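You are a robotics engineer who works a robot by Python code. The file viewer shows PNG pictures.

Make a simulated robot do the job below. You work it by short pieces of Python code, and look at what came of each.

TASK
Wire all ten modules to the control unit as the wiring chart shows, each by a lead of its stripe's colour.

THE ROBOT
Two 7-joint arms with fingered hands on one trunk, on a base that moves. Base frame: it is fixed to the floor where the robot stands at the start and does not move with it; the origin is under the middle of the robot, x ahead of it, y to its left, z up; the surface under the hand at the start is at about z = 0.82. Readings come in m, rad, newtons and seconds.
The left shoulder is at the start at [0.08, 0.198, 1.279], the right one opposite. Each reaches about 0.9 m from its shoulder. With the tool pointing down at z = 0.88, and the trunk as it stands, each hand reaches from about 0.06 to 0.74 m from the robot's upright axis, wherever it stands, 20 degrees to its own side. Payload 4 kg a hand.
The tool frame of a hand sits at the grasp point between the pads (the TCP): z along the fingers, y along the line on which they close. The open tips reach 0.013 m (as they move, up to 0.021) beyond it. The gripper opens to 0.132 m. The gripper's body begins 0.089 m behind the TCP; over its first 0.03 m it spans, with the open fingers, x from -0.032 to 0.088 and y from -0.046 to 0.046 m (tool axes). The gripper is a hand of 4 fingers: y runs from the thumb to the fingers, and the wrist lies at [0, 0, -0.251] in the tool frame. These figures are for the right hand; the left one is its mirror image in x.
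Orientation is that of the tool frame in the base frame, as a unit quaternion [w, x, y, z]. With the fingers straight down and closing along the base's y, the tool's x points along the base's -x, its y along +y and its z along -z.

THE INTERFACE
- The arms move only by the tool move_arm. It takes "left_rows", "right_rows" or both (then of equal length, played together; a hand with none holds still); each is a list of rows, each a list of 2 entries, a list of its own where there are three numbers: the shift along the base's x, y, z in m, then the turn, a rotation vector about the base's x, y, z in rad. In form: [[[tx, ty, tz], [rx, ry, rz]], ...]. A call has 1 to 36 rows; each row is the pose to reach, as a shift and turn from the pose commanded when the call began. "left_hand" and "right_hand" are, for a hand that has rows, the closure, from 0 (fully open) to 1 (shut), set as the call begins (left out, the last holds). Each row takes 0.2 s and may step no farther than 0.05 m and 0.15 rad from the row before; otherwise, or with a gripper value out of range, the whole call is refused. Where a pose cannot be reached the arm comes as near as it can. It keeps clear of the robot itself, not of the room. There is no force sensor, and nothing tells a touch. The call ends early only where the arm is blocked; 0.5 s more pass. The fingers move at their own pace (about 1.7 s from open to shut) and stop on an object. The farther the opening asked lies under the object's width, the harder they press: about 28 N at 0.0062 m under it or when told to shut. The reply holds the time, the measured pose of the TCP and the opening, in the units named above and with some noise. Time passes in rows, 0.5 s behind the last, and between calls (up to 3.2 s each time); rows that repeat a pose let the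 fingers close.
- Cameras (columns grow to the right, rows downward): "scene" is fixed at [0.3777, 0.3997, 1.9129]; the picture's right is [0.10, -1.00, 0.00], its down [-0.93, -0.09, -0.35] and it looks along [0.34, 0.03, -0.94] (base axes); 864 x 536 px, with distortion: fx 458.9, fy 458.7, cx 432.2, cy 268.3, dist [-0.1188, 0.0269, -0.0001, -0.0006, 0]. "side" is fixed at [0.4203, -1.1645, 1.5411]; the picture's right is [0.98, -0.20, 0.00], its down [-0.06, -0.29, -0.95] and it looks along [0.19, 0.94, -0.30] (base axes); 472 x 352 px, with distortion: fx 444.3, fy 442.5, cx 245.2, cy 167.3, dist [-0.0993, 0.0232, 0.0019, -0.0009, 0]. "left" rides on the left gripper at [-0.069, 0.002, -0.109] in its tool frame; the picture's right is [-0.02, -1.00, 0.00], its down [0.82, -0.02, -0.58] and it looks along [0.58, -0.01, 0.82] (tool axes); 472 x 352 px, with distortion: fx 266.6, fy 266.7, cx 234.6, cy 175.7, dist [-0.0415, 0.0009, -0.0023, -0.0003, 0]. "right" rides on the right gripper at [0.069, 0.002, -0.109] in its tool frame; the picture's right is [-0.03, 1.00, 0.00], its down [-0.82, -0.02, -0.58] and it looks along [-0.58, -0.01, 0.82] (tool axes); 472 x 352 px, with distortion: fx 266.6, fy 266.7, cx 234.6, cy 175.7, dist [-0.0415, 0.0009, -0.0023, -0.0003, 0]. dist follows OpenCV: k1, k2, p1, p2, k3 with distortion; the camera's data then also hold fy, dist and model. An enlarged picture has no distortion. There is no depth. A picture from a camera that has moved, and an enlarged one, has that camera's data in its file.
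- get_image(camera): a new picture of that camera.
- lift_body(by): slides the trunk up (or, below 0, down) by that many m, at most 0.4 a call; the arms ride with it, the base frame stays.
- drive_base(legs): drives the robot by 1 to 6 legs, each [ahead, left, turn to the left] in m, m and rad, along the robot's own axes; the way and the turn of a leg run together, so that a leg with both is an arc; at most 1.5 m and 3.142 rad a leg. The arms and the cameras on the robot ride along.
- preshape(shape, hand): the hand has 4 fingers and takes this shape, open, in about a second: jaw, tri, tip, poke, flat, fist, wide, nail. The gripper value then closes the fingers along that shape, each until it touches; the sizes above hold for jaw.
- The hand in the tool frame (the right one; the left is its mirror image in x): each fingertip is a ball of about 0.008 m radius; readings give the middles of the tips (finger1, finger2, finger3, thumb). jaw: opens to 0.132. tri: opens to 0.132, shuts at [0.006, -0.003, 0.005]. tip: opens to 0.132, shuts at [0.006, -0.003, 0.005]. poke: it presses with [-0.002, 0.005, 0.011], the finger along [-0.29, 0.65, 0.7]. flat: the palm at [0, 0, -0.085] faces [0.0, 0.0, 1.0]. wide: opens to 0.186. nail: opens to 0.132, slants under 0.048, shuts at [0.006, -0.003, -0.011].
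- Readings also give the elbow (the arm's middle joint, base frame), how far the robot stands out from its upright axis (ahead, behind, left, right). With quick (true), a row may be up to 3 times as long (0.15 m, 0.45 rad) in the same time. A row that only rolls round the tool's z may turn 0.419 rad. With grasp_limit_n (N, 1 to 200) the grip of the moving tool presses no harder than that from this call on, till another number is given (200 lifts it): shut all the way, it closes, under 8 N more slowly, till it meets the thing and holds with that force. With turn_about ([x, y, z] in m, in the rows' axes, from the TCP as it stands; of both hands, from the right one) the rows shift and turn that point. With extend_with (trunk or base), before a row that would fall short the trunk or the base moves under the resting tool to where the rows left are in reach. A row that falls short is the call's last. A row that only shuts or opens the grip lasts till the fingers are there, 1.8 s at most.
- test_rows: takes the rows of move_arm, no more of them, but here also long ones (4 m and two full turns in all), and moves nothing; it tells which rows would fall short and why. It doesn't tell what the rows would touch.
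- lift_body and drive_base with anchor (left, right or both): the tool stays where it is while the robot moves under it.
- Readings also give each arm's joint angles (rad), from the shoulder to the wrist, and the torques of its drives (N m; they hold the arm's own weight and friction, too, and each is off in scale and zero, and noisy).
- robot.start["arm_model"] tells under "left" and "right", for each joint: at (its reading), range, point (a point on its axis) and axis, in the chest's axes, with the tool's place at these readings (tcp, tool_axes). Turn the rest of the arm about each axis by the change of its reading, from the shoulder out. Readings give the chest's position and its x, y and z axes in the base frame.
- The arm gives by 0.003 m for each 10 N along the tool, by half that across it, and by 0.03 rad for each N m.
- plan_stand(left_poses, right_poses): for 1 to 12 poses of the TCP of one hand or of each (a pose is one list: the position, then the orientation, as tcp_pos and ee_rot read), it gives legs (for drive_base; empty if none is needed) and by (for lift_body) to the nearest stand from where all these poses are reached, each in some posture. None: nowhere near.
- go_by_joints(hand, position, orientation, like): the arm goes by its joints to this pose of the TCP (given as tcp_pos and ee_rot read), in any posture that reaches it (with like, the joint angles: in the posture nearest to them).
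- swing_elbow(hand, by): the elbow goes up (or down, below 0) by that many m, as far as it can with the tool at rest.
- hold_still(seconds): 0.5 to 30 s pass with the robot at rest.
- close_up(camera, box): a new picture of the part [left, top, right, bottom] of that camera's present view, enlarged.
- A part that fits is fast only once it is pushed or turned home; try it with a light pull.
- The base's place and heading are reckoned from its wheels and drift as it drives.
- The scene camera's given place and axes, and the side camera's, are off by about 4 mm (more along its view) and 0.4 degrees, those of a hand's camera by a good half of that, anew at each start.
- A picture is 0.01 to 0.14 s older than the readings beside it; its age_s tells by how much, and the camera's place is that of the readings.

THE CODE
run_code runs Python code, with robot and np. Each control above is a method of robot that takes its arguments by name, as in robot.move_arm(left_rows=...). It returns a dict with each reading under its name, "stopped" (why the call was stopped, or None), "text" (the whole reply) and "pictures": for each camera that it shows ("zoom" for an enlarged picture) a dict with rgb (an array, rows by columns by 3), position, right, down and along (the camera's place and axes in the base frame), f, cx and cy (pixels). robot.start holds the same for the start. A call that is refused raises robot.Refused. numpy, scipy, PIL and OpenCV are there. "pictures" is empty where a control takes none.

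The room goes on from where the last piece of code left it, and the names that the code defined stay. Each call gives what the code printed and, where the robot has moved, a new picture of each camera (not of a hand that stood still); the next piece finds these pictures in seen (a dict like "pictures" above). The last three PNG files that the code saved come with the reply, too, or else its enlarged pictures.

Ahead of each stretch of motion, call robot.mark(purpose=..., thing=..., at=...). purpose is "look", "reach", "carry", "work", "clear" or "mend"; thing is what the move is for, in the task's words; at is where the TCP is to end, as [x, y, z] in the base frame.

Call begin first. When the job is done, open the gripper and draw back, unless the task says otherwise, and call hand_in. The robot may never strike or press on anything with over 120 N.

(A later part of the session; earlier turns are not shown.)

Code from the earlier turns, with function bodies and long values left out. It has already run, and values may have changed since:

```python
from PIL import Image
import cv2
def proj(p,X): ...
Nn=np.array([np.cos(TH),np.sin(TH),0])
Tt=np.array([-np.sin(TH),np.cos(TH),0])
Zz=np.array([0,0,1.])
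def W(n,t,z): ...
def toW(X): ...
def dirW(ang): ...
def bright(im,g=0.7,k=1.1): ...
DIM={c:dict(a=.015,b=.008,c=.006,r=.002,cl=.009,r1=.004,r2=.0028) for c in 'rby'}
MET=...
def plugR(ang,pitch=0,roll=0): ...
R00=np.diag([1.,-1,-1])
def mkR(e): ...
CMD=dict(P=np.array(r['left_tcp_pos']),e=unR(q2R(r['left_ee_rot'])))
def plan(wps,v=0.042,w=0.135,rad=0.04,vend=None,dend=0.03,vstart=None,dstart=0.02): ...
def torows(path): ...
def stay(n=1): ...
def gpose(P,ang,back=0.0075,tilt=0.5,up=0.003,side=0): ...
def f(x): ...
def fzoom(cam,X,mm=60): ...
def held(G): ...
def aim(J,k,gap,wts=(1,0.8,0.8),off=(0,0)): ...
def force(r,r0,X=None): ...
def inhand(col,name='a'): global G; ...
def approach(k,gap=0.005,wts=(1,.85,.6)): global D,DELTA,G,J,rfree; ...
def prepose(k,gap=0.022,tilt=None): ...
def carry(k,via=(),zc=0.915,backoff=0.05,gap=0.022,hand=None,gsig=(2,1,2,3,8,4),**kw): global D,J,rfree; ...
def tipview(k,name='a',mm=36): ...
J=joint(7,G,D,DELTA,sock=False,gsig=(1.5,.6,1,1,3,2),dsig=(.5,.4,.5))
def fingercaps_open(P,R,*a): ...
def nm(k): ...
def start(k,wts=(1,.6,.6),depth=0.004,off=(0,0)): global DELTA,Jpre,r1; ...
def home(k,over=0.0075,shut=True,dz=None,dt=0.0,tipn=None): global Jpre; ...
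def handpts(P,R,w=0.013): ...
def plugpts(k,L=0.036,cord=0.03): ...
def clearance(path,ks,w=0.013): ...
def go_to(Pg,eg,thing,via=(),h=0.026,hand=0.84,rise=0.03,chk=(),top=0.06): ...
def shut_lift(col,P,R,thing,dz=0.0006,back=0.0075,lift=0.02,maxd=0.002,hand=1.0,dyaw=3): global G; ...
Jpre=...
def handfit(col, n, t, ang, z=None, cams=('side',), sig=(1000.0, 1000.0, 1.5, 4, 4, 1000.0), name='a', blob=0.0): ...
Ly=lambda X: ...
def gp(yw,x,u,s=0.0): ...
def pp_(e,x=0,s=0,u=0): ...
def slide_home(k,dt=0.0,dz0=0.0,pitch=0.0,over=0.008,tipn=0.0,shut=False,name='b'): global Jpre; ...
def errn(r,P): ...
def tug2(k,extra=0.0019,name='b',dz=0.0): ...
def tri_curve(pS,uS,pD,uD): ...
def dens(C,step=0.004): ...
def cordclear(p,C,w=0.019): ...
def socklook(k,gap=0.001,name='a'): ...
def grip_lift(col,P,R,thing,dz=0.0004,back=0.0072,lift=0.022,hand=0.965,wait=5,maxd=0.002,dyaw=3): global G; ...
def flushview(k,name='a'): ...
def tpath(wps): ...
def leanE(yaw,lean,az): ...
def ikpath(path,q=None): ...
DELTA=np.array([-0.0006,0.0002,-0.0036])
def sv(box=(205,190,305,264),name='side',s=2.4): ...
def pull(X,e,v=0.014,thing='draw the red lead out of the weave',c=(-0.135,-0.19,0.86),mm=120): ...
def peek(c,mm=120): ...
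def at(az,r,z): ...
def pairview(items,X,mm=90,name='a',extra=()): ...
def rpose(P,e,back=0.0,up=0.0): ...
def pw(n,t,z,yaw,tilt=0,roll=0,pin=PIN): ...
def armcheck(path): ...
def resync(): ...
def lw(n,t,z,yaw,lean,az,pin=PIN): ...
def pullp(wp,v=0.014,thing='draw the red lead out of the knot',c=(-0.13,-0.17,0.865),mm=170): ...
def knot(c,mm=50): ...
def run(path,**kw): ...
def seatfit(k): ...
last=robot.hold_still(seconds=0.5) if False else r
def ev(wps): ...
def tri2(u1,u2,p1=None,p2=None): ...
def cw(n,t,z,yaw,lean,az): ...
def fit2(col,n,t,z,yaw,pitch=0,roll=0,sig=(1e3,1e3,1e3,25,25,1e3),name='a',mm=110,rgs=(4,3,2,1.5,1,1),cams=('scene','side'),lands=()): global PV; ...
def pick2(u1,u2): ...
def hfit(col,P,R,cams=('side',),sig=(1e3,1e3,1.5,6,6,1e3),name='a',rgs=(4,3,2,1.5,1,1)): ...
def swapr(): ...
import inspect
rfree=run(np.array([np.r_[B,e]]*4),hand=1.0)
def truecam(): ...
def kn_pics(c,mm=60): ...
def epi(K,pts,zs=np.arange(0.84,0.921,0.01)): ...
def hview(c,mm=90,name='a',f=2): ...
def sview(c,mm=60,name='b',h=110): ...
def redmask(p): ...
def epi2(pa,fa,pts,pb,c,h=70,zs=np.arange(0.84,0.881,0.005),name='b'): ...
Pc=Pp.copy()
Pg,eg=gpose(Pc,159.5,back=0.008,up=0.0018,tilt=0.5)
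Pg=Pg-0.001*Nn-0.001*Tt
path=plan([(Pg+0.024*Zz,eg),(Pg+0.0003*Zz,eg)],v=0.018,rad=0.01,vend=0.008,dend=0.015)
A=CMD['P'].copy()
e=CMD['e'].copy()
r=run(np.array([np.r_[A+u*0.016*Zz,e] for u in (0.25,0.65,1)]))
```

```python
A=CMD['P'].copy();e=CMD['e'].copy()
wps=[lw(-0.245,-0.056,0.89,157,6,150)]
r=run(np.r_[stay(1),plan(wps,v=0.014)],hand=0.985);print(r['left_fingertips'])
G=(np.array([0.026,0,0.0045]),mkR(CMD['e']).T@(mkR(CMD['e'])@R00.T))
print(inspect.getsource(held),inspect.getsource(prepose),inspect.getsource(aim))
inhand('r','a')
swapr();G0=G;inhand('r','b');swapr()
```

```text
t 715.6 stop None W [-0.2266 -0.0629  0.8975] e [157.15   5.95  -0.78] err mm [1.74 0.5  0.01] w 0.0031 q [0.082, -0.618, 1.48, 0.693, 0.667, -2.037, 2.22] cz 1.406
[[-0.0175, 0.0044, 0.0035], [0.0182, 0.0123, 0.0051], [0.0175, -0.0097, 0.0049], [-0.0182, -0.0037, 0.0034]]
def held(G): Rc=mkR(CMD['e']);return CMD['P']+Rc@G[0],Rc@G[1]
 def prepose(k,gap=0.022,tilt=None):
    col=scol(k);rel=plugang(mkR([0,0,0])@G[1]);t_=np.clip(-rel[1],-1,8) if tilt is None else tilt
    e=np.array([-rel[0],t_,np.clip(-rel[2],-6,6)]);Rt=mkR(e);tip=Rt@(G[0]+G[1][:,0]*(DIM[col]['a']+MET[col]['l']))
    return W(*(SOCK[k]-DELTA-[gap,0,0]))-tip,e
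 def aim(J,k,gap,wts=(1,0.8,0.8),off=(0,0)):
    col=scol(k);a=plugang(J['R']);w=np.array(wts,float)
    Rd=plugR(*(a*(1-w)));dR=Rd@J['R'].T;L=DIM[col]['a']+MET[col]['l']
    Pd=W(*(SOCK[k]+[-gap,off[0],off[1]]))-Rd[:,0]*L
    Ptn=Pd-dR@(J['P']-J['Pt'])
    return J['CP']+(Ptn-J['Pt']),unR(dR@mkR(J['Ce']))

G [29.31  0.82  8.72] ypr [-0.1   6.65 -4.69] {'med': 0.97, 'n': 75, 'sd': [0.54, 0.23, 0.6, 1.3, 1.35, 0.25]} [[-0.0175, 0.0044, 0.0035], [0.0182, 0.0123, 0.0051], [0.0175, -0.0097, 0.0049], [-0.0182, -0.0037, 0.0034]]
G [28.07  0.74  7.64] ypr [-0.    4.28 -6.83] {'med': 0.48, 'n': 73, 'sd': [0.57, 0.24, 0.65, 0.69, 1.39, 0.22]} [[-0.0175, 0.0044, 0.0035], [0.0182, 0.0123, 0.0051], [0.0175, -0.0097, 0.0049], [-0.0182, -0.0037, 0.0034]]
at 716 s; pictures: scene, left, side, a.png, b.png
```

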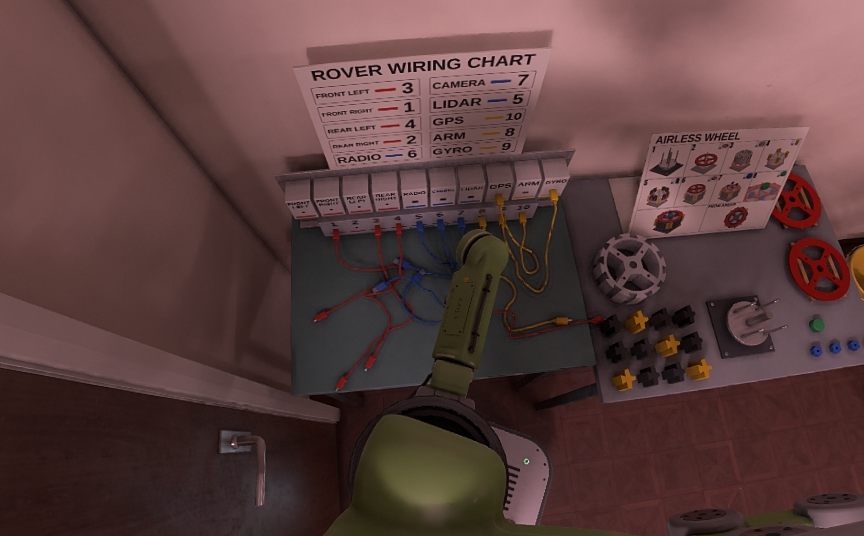

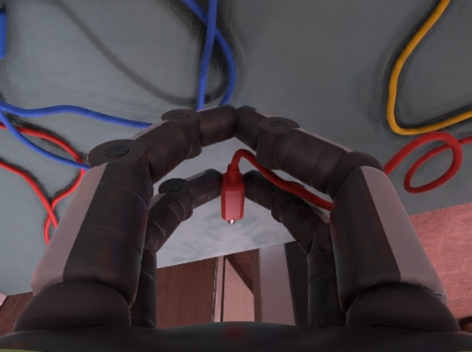

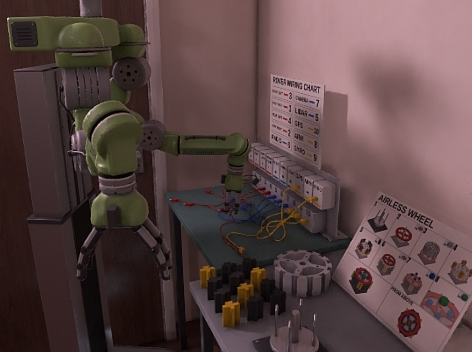

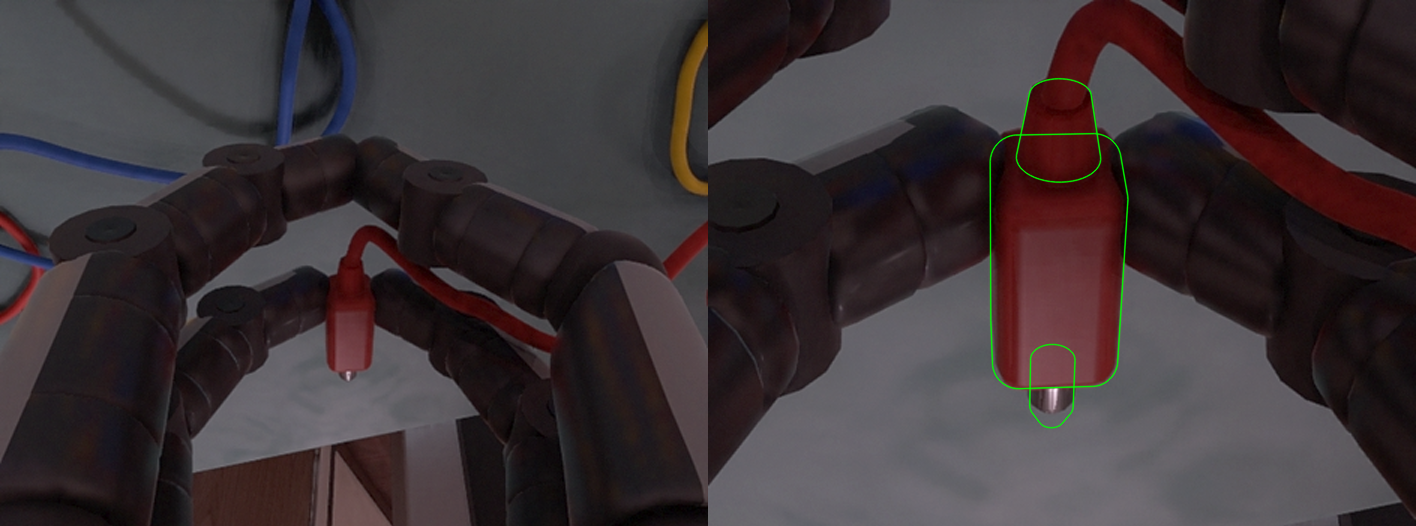

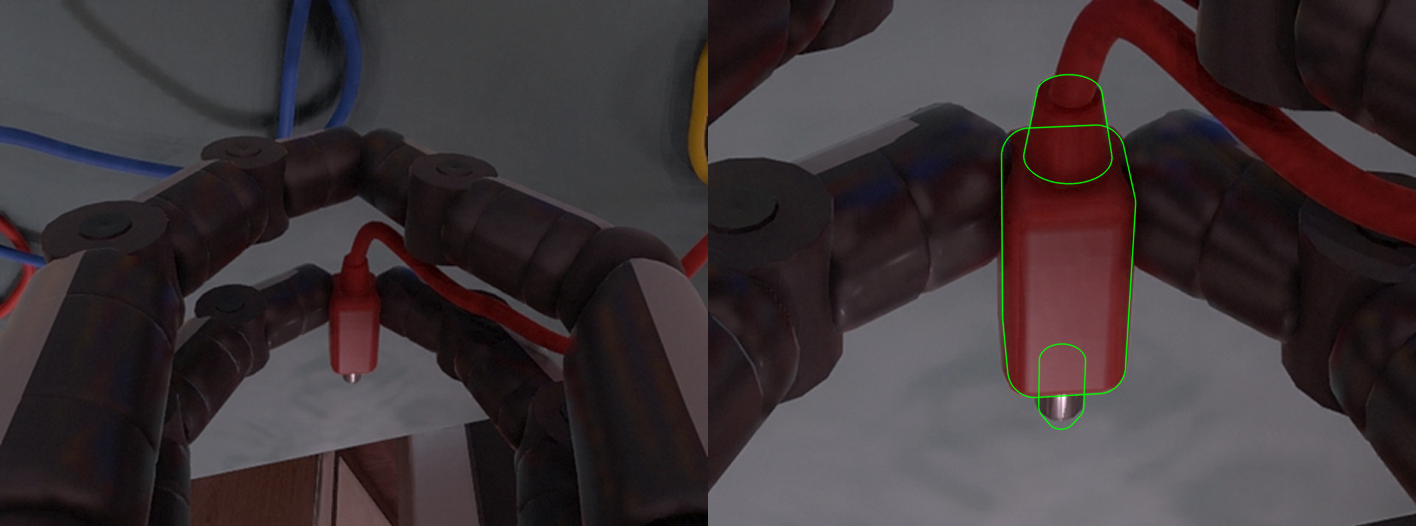

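```python
swapr();print(DIM['r']['b'],DIM['r']['c'])
X=W(-0.27,-0.33,0.84);b=fzoom('scene',X,60);u=proj(b,X)[0];im=bright(b['rgb'],.5);h=170;x0=int(max(0,u[0]-h*1.5));y0=int(max(0,u[1]-h));Image.fromarray(cv2.resize(im[y0:y0+2*h,x0:x0+3*h],None,fx=2.2,fy=2.2,interpolation=cv2.INTER_CUBIC)).save('c.png')
sview((-0.27,-0.22,0.86),h=170)
```

```text
0.006201857095302306 0.0068689636971274925
at 716 s; pictures: c.png, b.png
```

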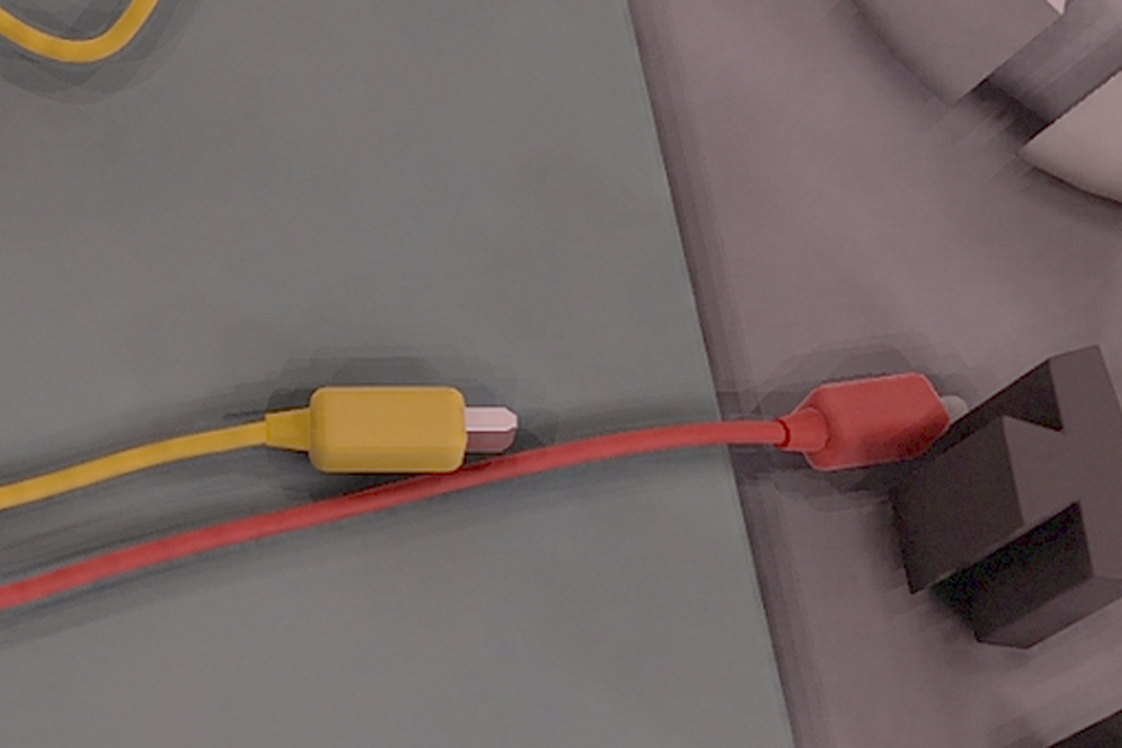

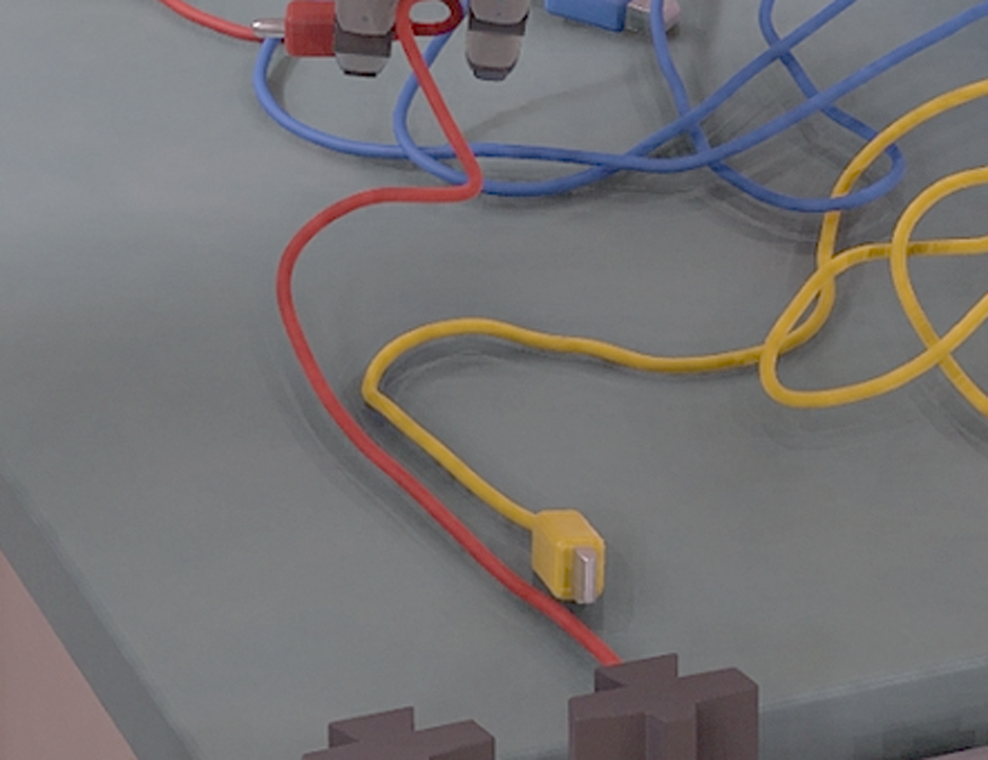

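```python
via=[lw(-0.275,-0.03,0.945,120,14,130),lw(-0.33,0.11,0.95,85,22,130),lw(-0.30,0.235,0.945,45,12,125),pw(-0.17,0.21,0.935,5,2)]
Pe,ee=prepose(2);print(toW(Pe),ee)
path=plan(via+[(W(toW(Pe)[0]-0.04,toW(Pe)[1],0.92),ee),(Pe,ee)],vend=0.012,rad=0.06);A=armcheck(path);print(len(path),A[:,0].min(),A[A[:,0].argmin()],clearance(path,[1,3]))
carry(2,via=via,zc=0.92,backoff=0.04)
```

```text
[-0.0736  0.1818  0.8922] [-0.0193  1.6723  6.    ]
30 -0.059532589941317327 [-0.0595  0.1611 -0.0914] {1: (np.float64(19.6), 29), 3: (np.float64(13.7), 29)}
30 rows
[[-0.034  0.19  -0.125]
 [-0.042  0.189 -0.118]
 [-0.05   0.182 -0.109]
 [-0.056  0.172 -0.099]
 [-0.06   0.161 -0.091]
 [-0.059  0.15  -0.088]
 [-0.053  0.137 -0.089]
 [-0.042  0.125 -0.095]
 [-0.028  0.115 -0.103]
 [-0.012  0.108 -0.112]] [ 6  7  8  9 10 11 12 13 14 15]
Traceback (most recent call last):
  File "code336", line 4, in <module>
    carry(2,via=via,zc=0.92,backoff=0.04)
    ~~~~~^^^^^^^^^^^^^^^^^^^^^^^^^^^^^^^^
  File "code71", line 11, in carry
    rfree=run(path,hand=hand);print(rfree['left_fingertips']);D=grab(k,G,DELTA);J=joint(k,G,D,DELTA,gsig=gsig)
  File "code221", line 4, in run
    if bad.any() and not kw.pop('force_',False): print(A[bad].round(3),np.where(bad)[0]);raise RuntimeError('upper arm near the trunk')
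                                                                                         ^^^^^^^^^^^^^^^^^^^^^^^^^^^^^^^^^^^^^^^^^^^^^^
RuntimeError: upper arm near the trunk
at 716 s; pictures: none, as the robot has not moved
```

```python
print(robot.start['arm_model']['left']['joints'][5] if 'joints' in robot.start['arm_model']['left'] else robot.start['arm_model']['left'])
def guard(path):
    A=armcheck(path);m=A[:,0]-(-0.031+0.9*np.clip(0.18-A[:,1],0,0.025));m[A[:,1]>=0.215]=0.05;Q=np.array([q for q,e in ikpath(path)]);return round(m.min(),4),int(m.argmin()),Q[:,5].min().round(2),Q[:,6].min().round(2),Q[:,6].max().round(2)
for nn,z,ln,az in [(-0.30,0.925,28,160),(-0.30,0.93,25,170),(-0.29,0.925,25,160),(-0.31,0.92,32,165),(-0.28,0.925,22,165)]:
    via=[lw(-0.265,-0.03,z-0.005,125,ln-6,az-10),lw(nn,0.10,z,85,ln,az),lw(nn+0.015,0.235,z,45,ln-8,az),pw(-0.16,0.21,0.935,5,-2)]
    path=plan(via+[(W(toW(Pe)[0]-0.04,toW(Pe)[1],0.92),ee),(Pe,ee)],vend=0.012,rad=0.06);print(nn,z,ln,az,len(path),guard(path),robot.test_rows(left_rows=torows(path))['text'][:60])
```

```text
{'at': [0.84718, -0.19042, 1.66888, 0.55816, 1.20655, -2.7646, 1.92964], 'range': [[-1.8675, 1.8675], [-1.15192, 2.16421], [-0.45379, 1.65806], [0.03491, 2.56563], [-2.86234, 2.86234], [-2.86234, 2.86234], [-3.00197, 3.00197]], 'point': [[0.0763, 0.1953, 0.1007], [0.0766, 0.1955, 0.0007], [0.056, 0.1719, -0.1643], [0.1688, 0.2997, -0.1434], [0.2373, 0.3772, -0.1315], [0.3598, 0.516, -0.0377], [0.3601, 0.5162, -0.1077]], 'axis': [[-0.0027, -0.0016, 1.0], [0.7494, -0.6621, 0.0009], [0.7494, -0.6621, 0.0009], [0.7494, -0.6621, 0.0009], [-0.5903, -0.6688, -0.4519], [-0.3067, -0.8123, 0.4961], [-0.0045, -0.0033, 1.0]], 'slides': [False, False, False, False, False, False, False], 'tcp': [0.3609, 0.5168, -0.2891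], 'tool_axes': [[-1.0, 0.0004, -0.0045], [0.0004, 1.0, 0.0033], [0.0045, 0.0033, -1.0]]}
-0.3 0.925 28 160 31 (np.float64(-0.0096), 12, np.float64(-2.77), np.float64(-1.09), np.float64(2.21)) every row is in reach
left fingertips at the last pose, as n
-0.3 0.93 25 170 30 (np.float64(-0.0154), 10, np.float64(-2.79), np.float64(-1.09), np.float64(2.21)) every row is in reach
left fingertips at the last pose, as n
-0.29 0.925 25 160 30 (np.float64(-0.0107), 11, np.float64(-2.67), np.float64(-1.1), np.float64(2.21)) every row is in reach
left fingertips at the last pose, as n
-0.31 0.92 32 165 31 (np.float64(-0.0036), 12, np.float64(-2.84), np.float64(-1.08), np.float64(2.21)) every row is in reach
left fingertips at the last pose, as n
-0.28 0.925 22 165 30 (np.float64(-0.0116), 10, np.float64(-2.62), np.float64(-1.11), np.float64(2.21)) every row is in reach
left fingertips at the last pose, as n
at 716 s; pictures: scene, side
```

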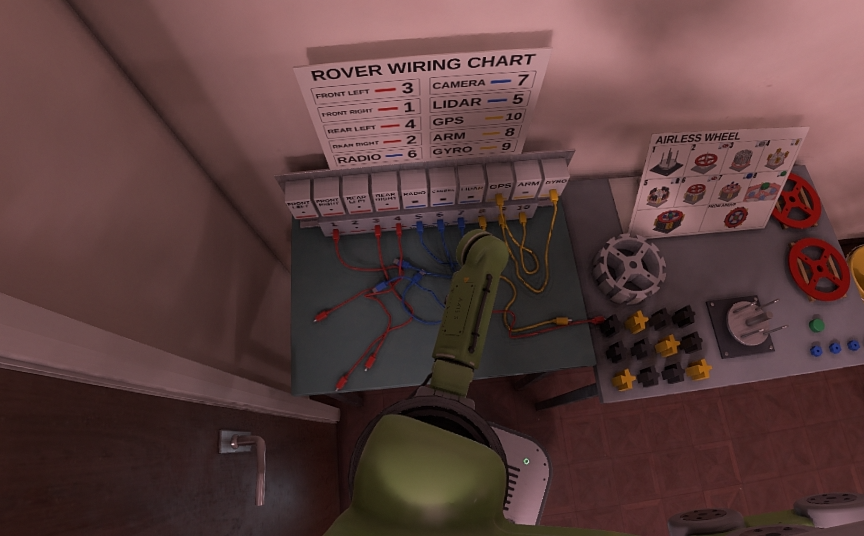

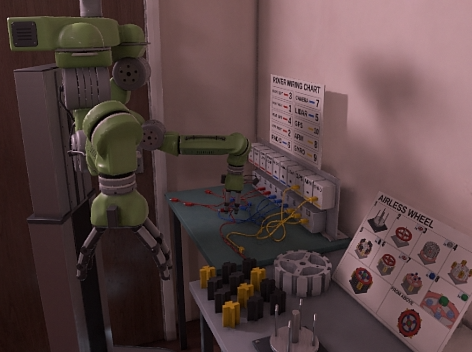

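```python
best=None
for nn,z,ln,az in [(-0.285,0.90,26,165),(-0.29,0.90,28,165),(-0.28,0.90,25,160),(-0.29,0.895,28,160),(-0.30,0.895,31,165)]:
    via=[lw(-0.268,-0.02,z,125,ln-6,az-10),lw(nn,0.10,z,85,ln,az),lw(nn+0.01,0.24,z+0.008,45,ln-4,az),pw(-0.16,0.22,0.94,5,-2)]
    path=plan(via+[(W(toW(Pe)[0]-0.04,toW(Pe)[1],0.92),ee),(Pe,ee)],vend=0.012,rad=0.06);g=guard(path);print(nn,z,ln,az,len(path),g)
    if best is None and g[0]>0.002 and g[2]>-2.75: best=via
print(best is not None)
```

```text
-0.285 0.9 26 165 31 (np.float64(0.0037), 11, np.float64(-2.67), np.float64(-1.11), np.float64(2.21))
-0.29 0.9 28 165 31 (np.float64(0.0055), 12, np.float64(-2.73), np.float64(-1.1), np.float64(2.21))
-0.28 0.9 25 160 30 (np.float64(0.0027), 11, np.float64(-2.6), np.float64(-1.12), np.float64(2.21))
-0.29 0.895 28 160 31 (np.float64(0.0051), 12, np.float64(-2.65), np.float64(-1.11), np.float64(2.21))
-0.3 0.895 31 165 31 (np.float64(0.0087), 12, np.float64(-2.78), np.float64(-1.09), np.float64(2.21))
True
at 716 s; pictures: none, as the robot has not moved
```

```python
carry(2,via=best,zc=0.92,backoff=0.04)
peek((-0.2,0.0,0.86),mm=330)
```

```text
31 rows
t 722.0 stop None W [-0.073  0.183  0.893] e [0.11 1.73 5.82] err mm [0.61 1.27 0.77] w 0.0031 q [0.67, 0.117, 0.661, 0.899, 0.564, -1.99, -1.138] cz 1.406
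[[-0.0175, 0.0044, 0.0035], [0.0182, 0.0123, 0.0051], [0.0175, -0.0097, 0.0049], [-0.0182, -0.0037, 0.0034]]
tip-socket mm [-24.77  -0.66   0.9 ] sd [0.33 0.15 0.43] plug ypr [ 1.04 -5.8   1.06] sd(r,p,y) [0.72 0.76 0.19]
  delta [ 0.05 -0.55 -4.19] drot [ 0.13 -0.4   0.24] G [25.69  0.89  4.67] dG [-2.38  0.15 -2.97  1.    6.23  0.56] bias [0.5  0.28 0.04] res [(67, 0.33), (10, 0.31), (40, 0.3), (2, 0.3)]
at 723 s; pictures: scene, left, side, a.png, b.png, c.png
```

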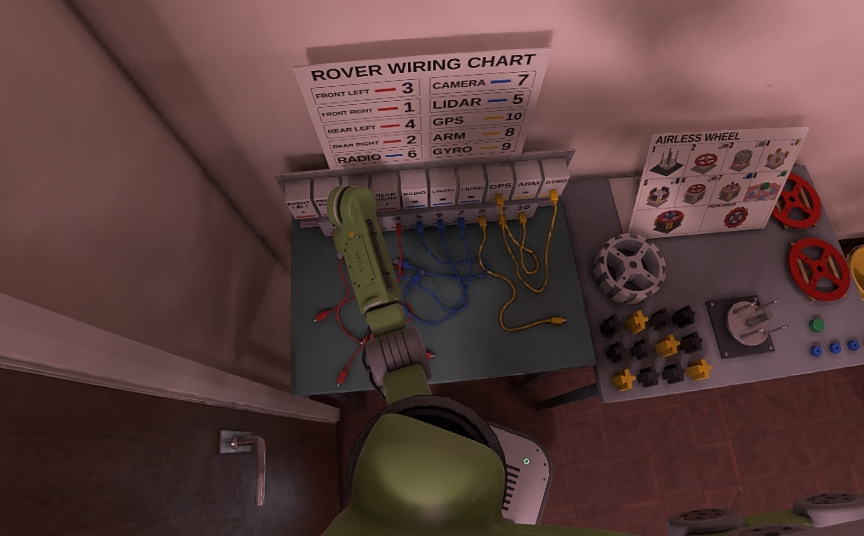

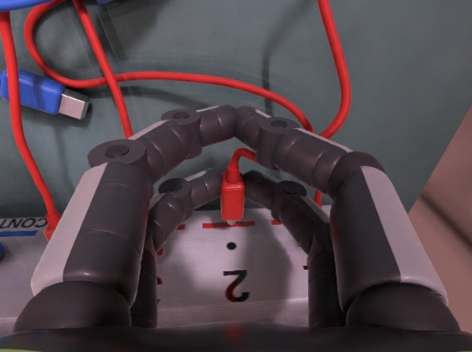

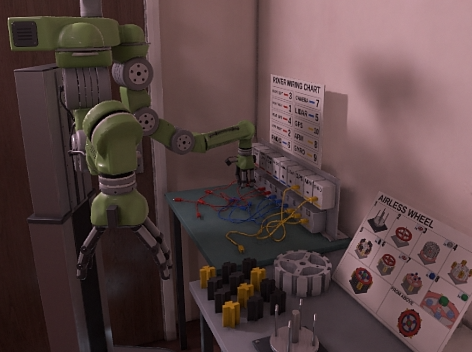

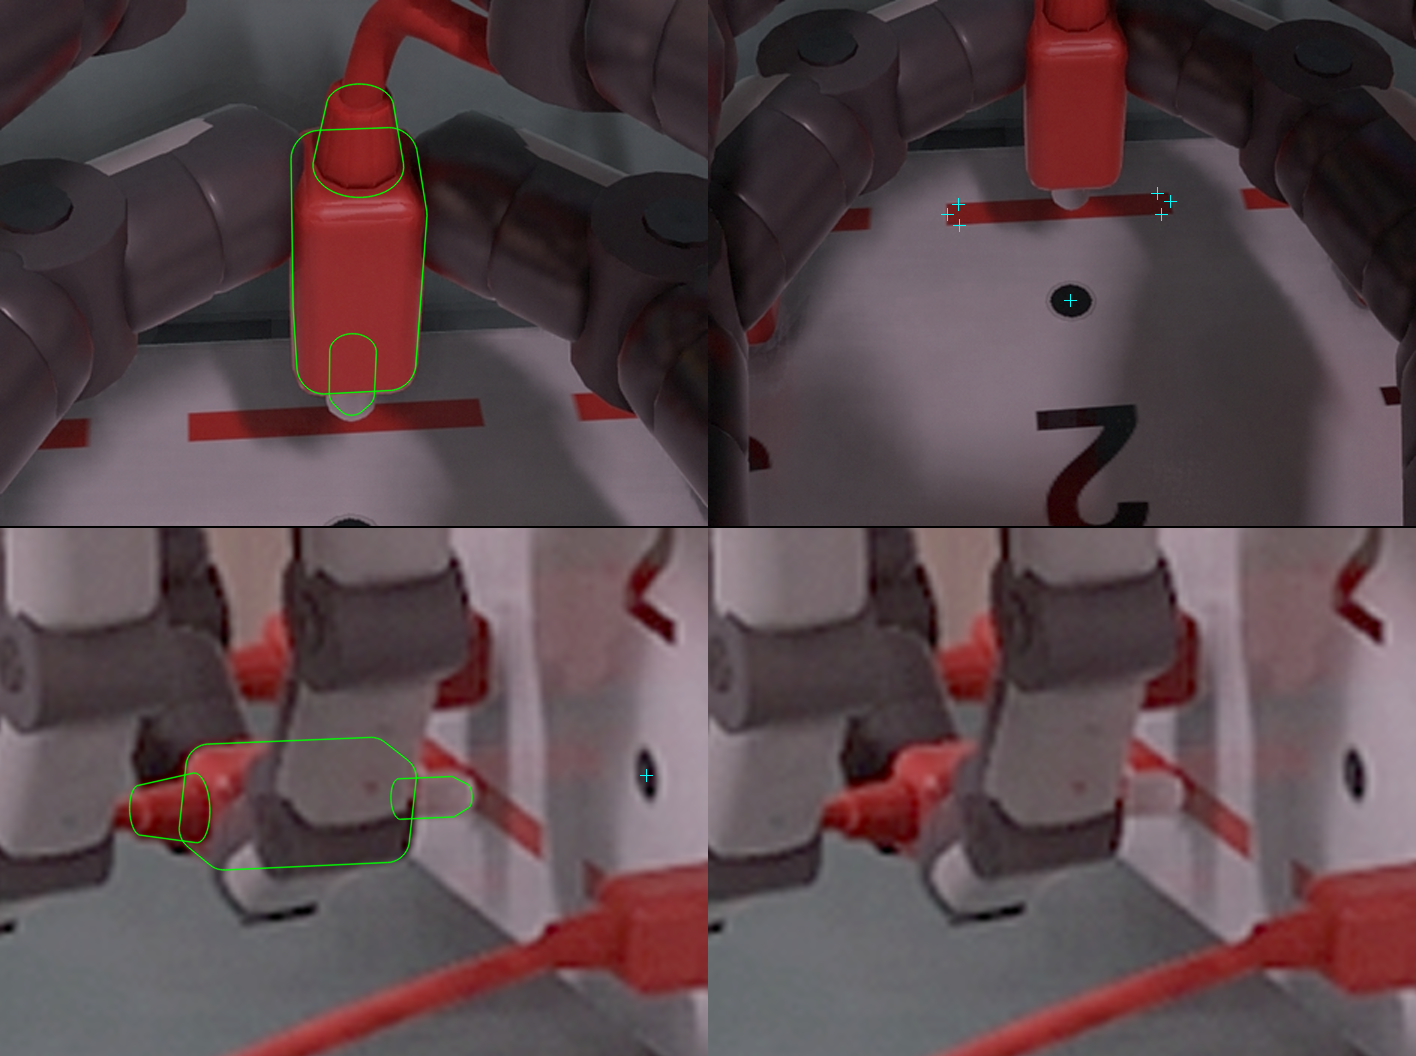

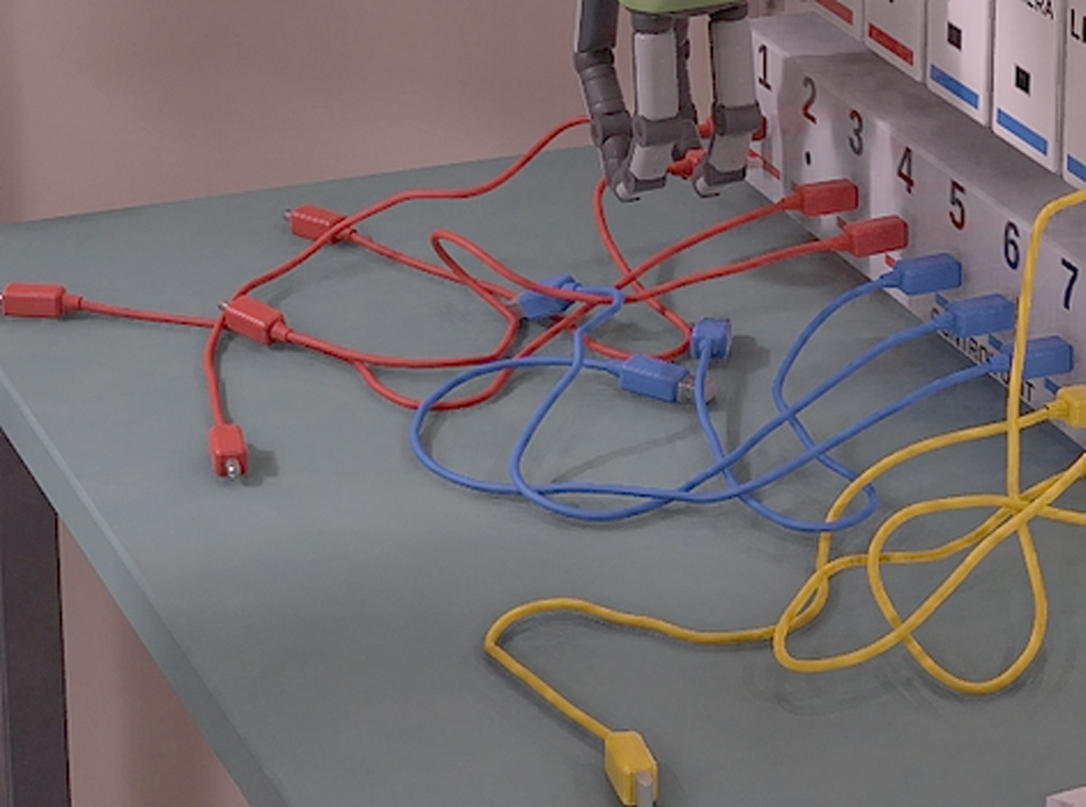

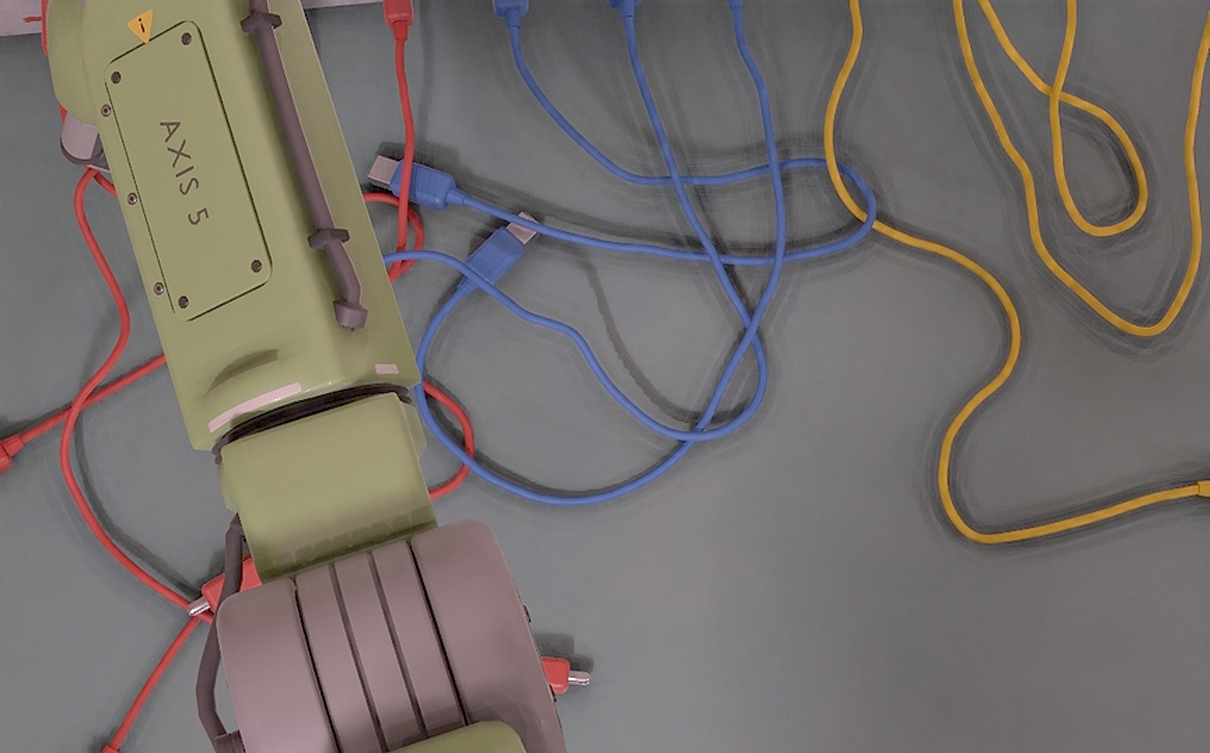

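```python
approach(2,gap=0.005,wts=(1,.9,-2.0))
```

```text
t 723.9 stop None W [-0.0522  0.1838  0.8863] e [-1.17  6.62  8.29] err mm [ 1.95  0.52 -0.59] w 0.0031 q [0.656, 0.115, 0.618, 0.939, 0.473, -1.848, -1.206] cz 1.406
socket not found
tip-socket mm [-4.87 -0.29 -0.5 ] sd [0.25 0.46 0.37] plug ypr [-0.19 -0.74  4.25] sd(r,p,y) [0.75 0.68 0.18]
  delta [ 0.14 -0.63 -4.37] drot [-0.04  0.01  0.  ] G [25.74  0.92  4.74] dG [ 0.05  0.03  0.07  1.21 -0.26  0.06] bias [0.26 0.37 0.05] res [(68, 0.46), (16, 0.22), (4, 0.2)]
at 724 s; pictures: scene, left, side, a.png
```

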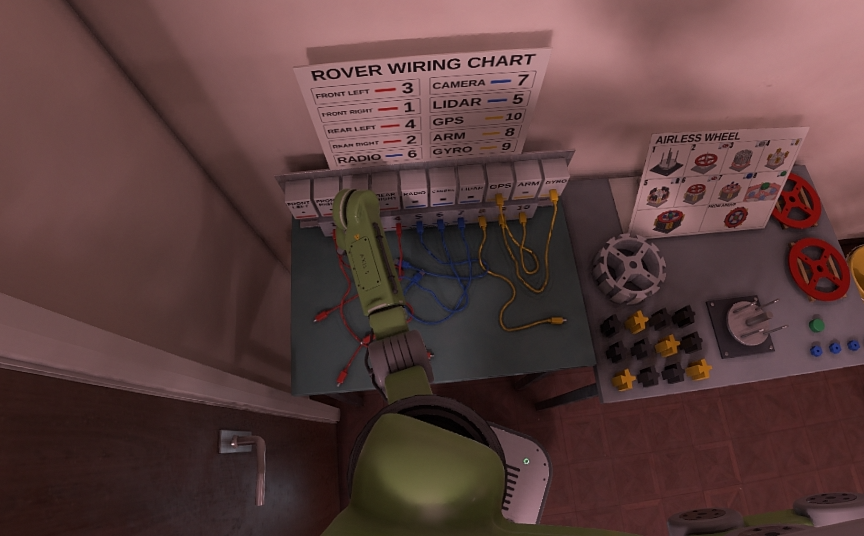

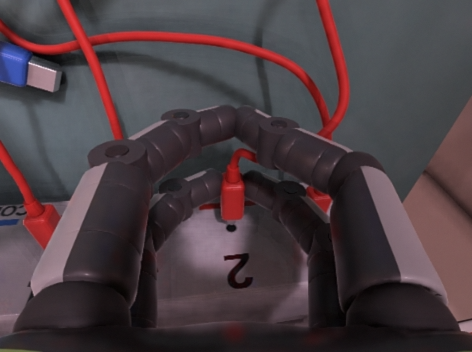

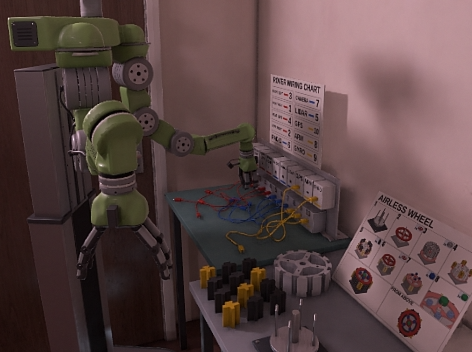

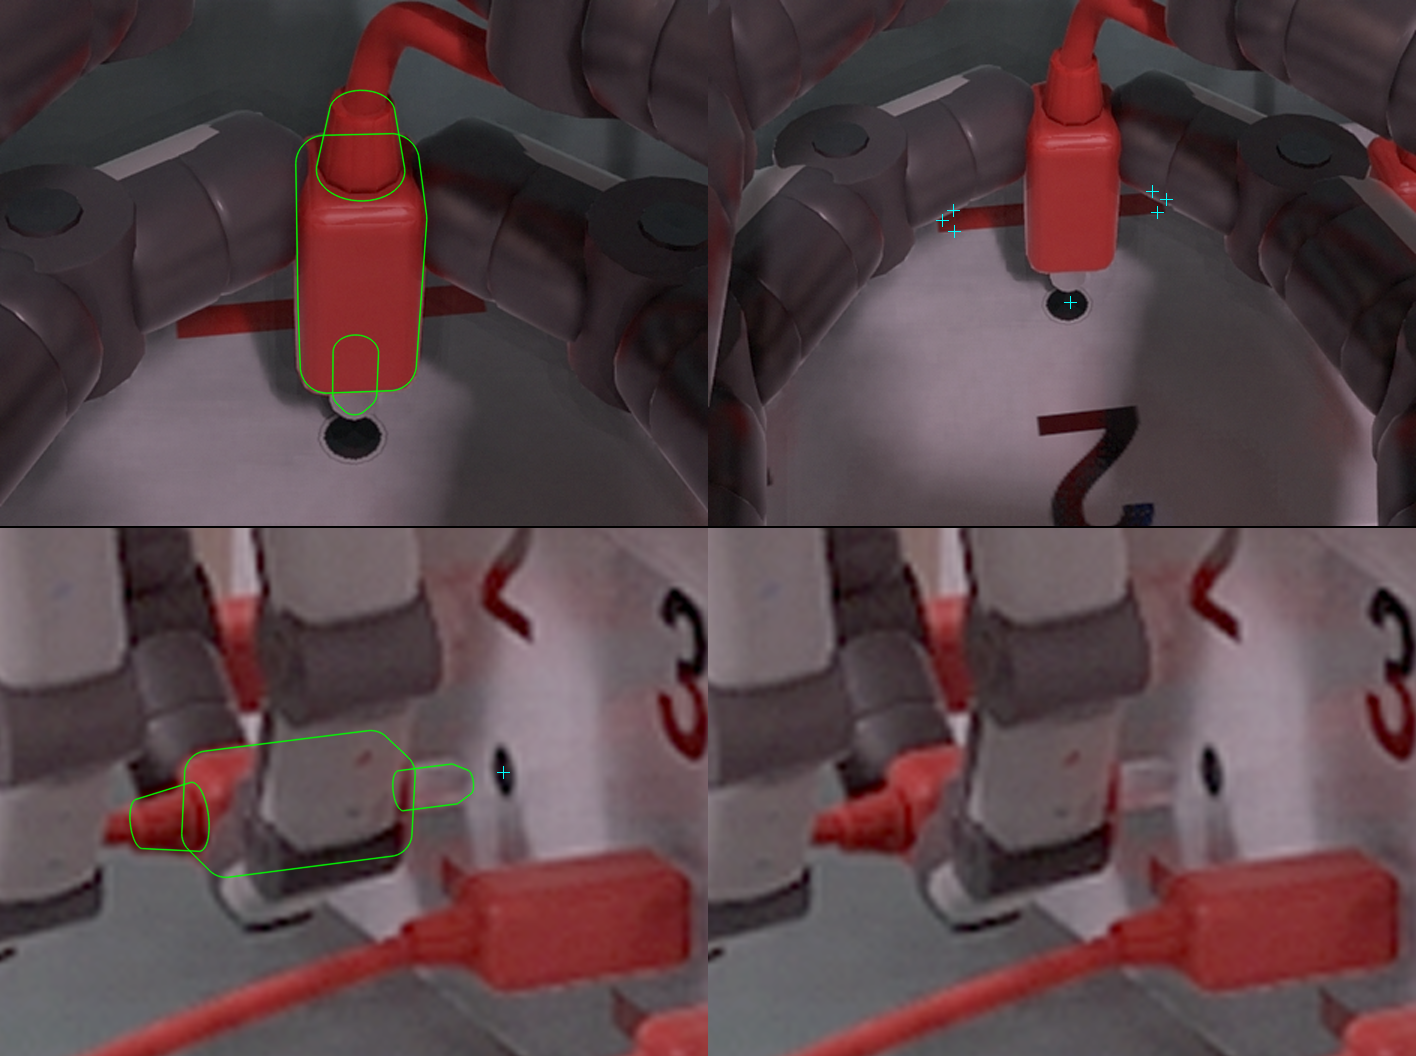

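```python
def redpush(k,off=(0,0),wts=(1,.6,0),over=0.008,ff=0.0016,d1=0.004):
    global Jpre,DELTA
    Pe,ee=aim(J,k,0.003,wts,off);Jpre=J;DELTA=J['delta'].copy();L=MET['r']['l']
    robot.mark(purpose='work',thing='press the plug home in '+nm(k),at=(Pe+(0.003+L)*Nn).tolist())
    r=run(np.array([np.r_[Pe+d*Nn,ee] for d in (0,0.0035,0.003+d1)]),hand=1.0,quiet=True);F=force(r,rfree)[0];print('entered',F)
    if F[0]>7.5: tipview(k,'a',mm=40);print('stiff, stopped');return
    B=CMD['P'].copy();d=L-d1+over;n=int(np.ceil(d/0.003))
    r=run(np.array([np.r_[B+d*u*Nn+ff*min(1,u*1.5)*Zz,ee+[0,0.4*u,0]] for u in np.arange(1,n+1)/n]));print('push',force(r,rfree),[t[1] for t in r['left_fingertips']])
    tipview(k,'a',mm=50)
redpush(2,off=(-0.0003,0.0001))
```

```text
entered [ 3.5  0.4 -0.7]
t 726.1 stop None W [-0.0367  0.1841  0.8868] e [-1.29  6.84  8.29] err mm [-4.54  1.06 -1.9 ] w 0.0032 q [0.649, 0.195, 0.574, 0.874, 0.456, -1.81, -1.216] cz 1.4057
push (array([13.4,  1.1,  0.6]), 3.0) [0.0044, 0.0123, -0.0106, -0.0037]
at 726 s; pictures: scene, left, side, a.png
```

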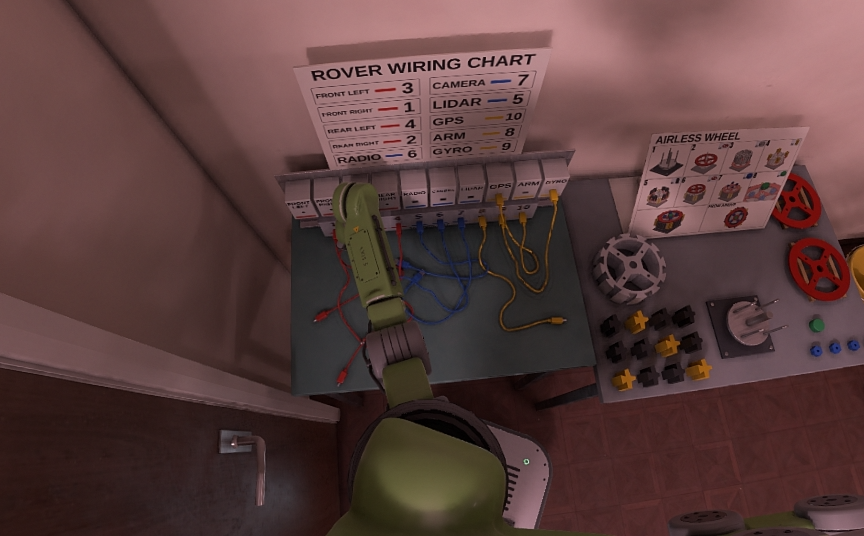

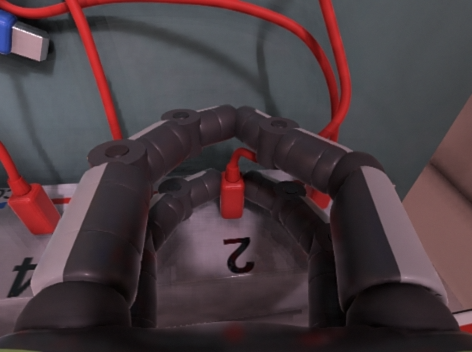

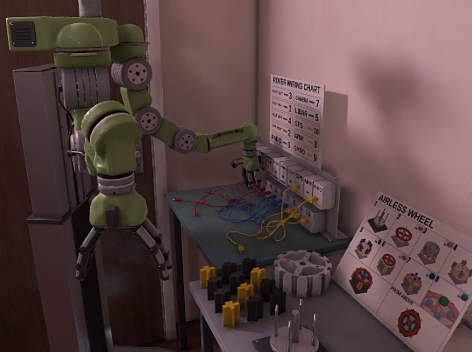

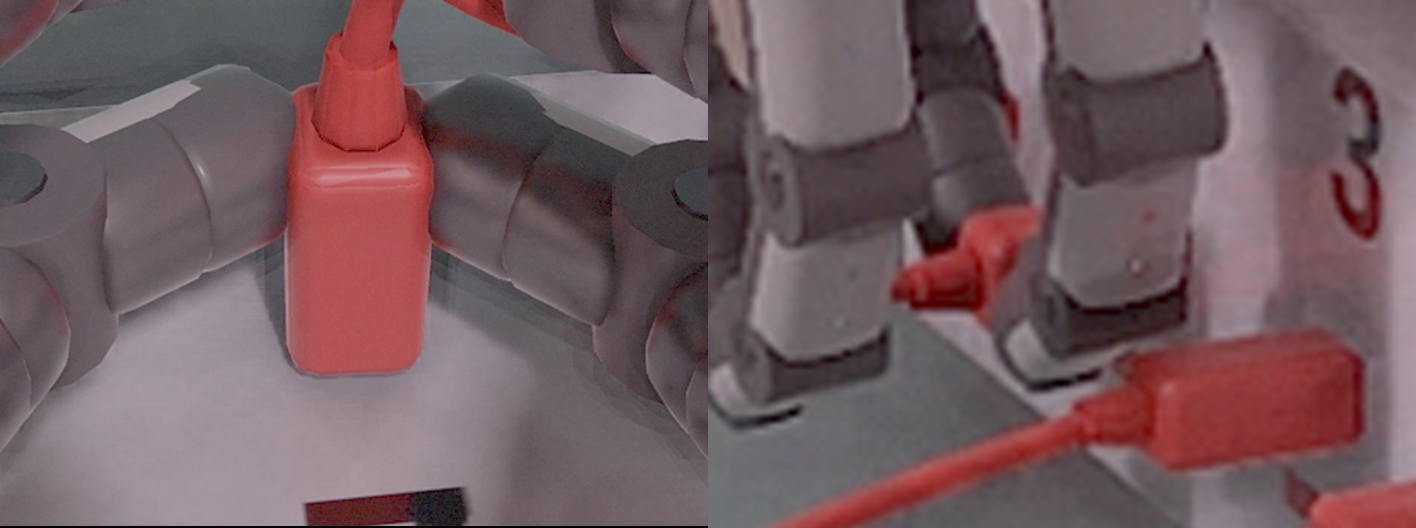

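```python
A=CMD['P'].copy();e=CMD['e'].copy()
r=run(np.array([np.r_[A+0.0018*Nn+0.0002*Zz,e]]));print(force(r,rfree))
tug2(2,extra=0.0037,name='a',dz=-0.0017)
print({k:last[k] for k in ['robot x, y, heading','stands out','trunk travel left (down, up)','chest position']},Nn,W(0,0,0),toW(np.array(last['chest position'])))
```

```text
t 726.5 stop None W [-0.0365  0.1842  0.8868] e [-1.28  6.82  8.05] err mm [-6.12  1.11 -2.1 ] w 0.0031 q [0.649, 0.199, 0.572, 0.871, 0.456, -1.81, -1.216] cz 1.4057
(array([18. ,  1.8, -0.7]), 3.3)
t 727.7 stop None W [-0.0386  0.1837  0.8859] e [-1.32  7.4   8.12] err mm [ 1.64  0.62 -1.3 ] w 0.0031 q [0.653, 0.168, 0.59, 0.899, 0.459, -1.812, -1.218] cz 1.4061
pull 7.6 5.6 9.9 (array([ 0.5, -0.4,  1.7]), 2.1)
{'robot x, y, heading': [0.2125, 0.2359, -0.257], 'stands out': [0.521, 0.275, 0.584, 0.678], 'trunk travel left (down, up)': [-0.817, 0.023], 'chest position': [0.2154, 0.2332, 1.4061]} [0.9807 0.1957 0.    ] [0.8813 0.456  0.    ] [-0.6966 -0.0882  1.4061]
at 728 s; pictures: scene, side, a.png
```

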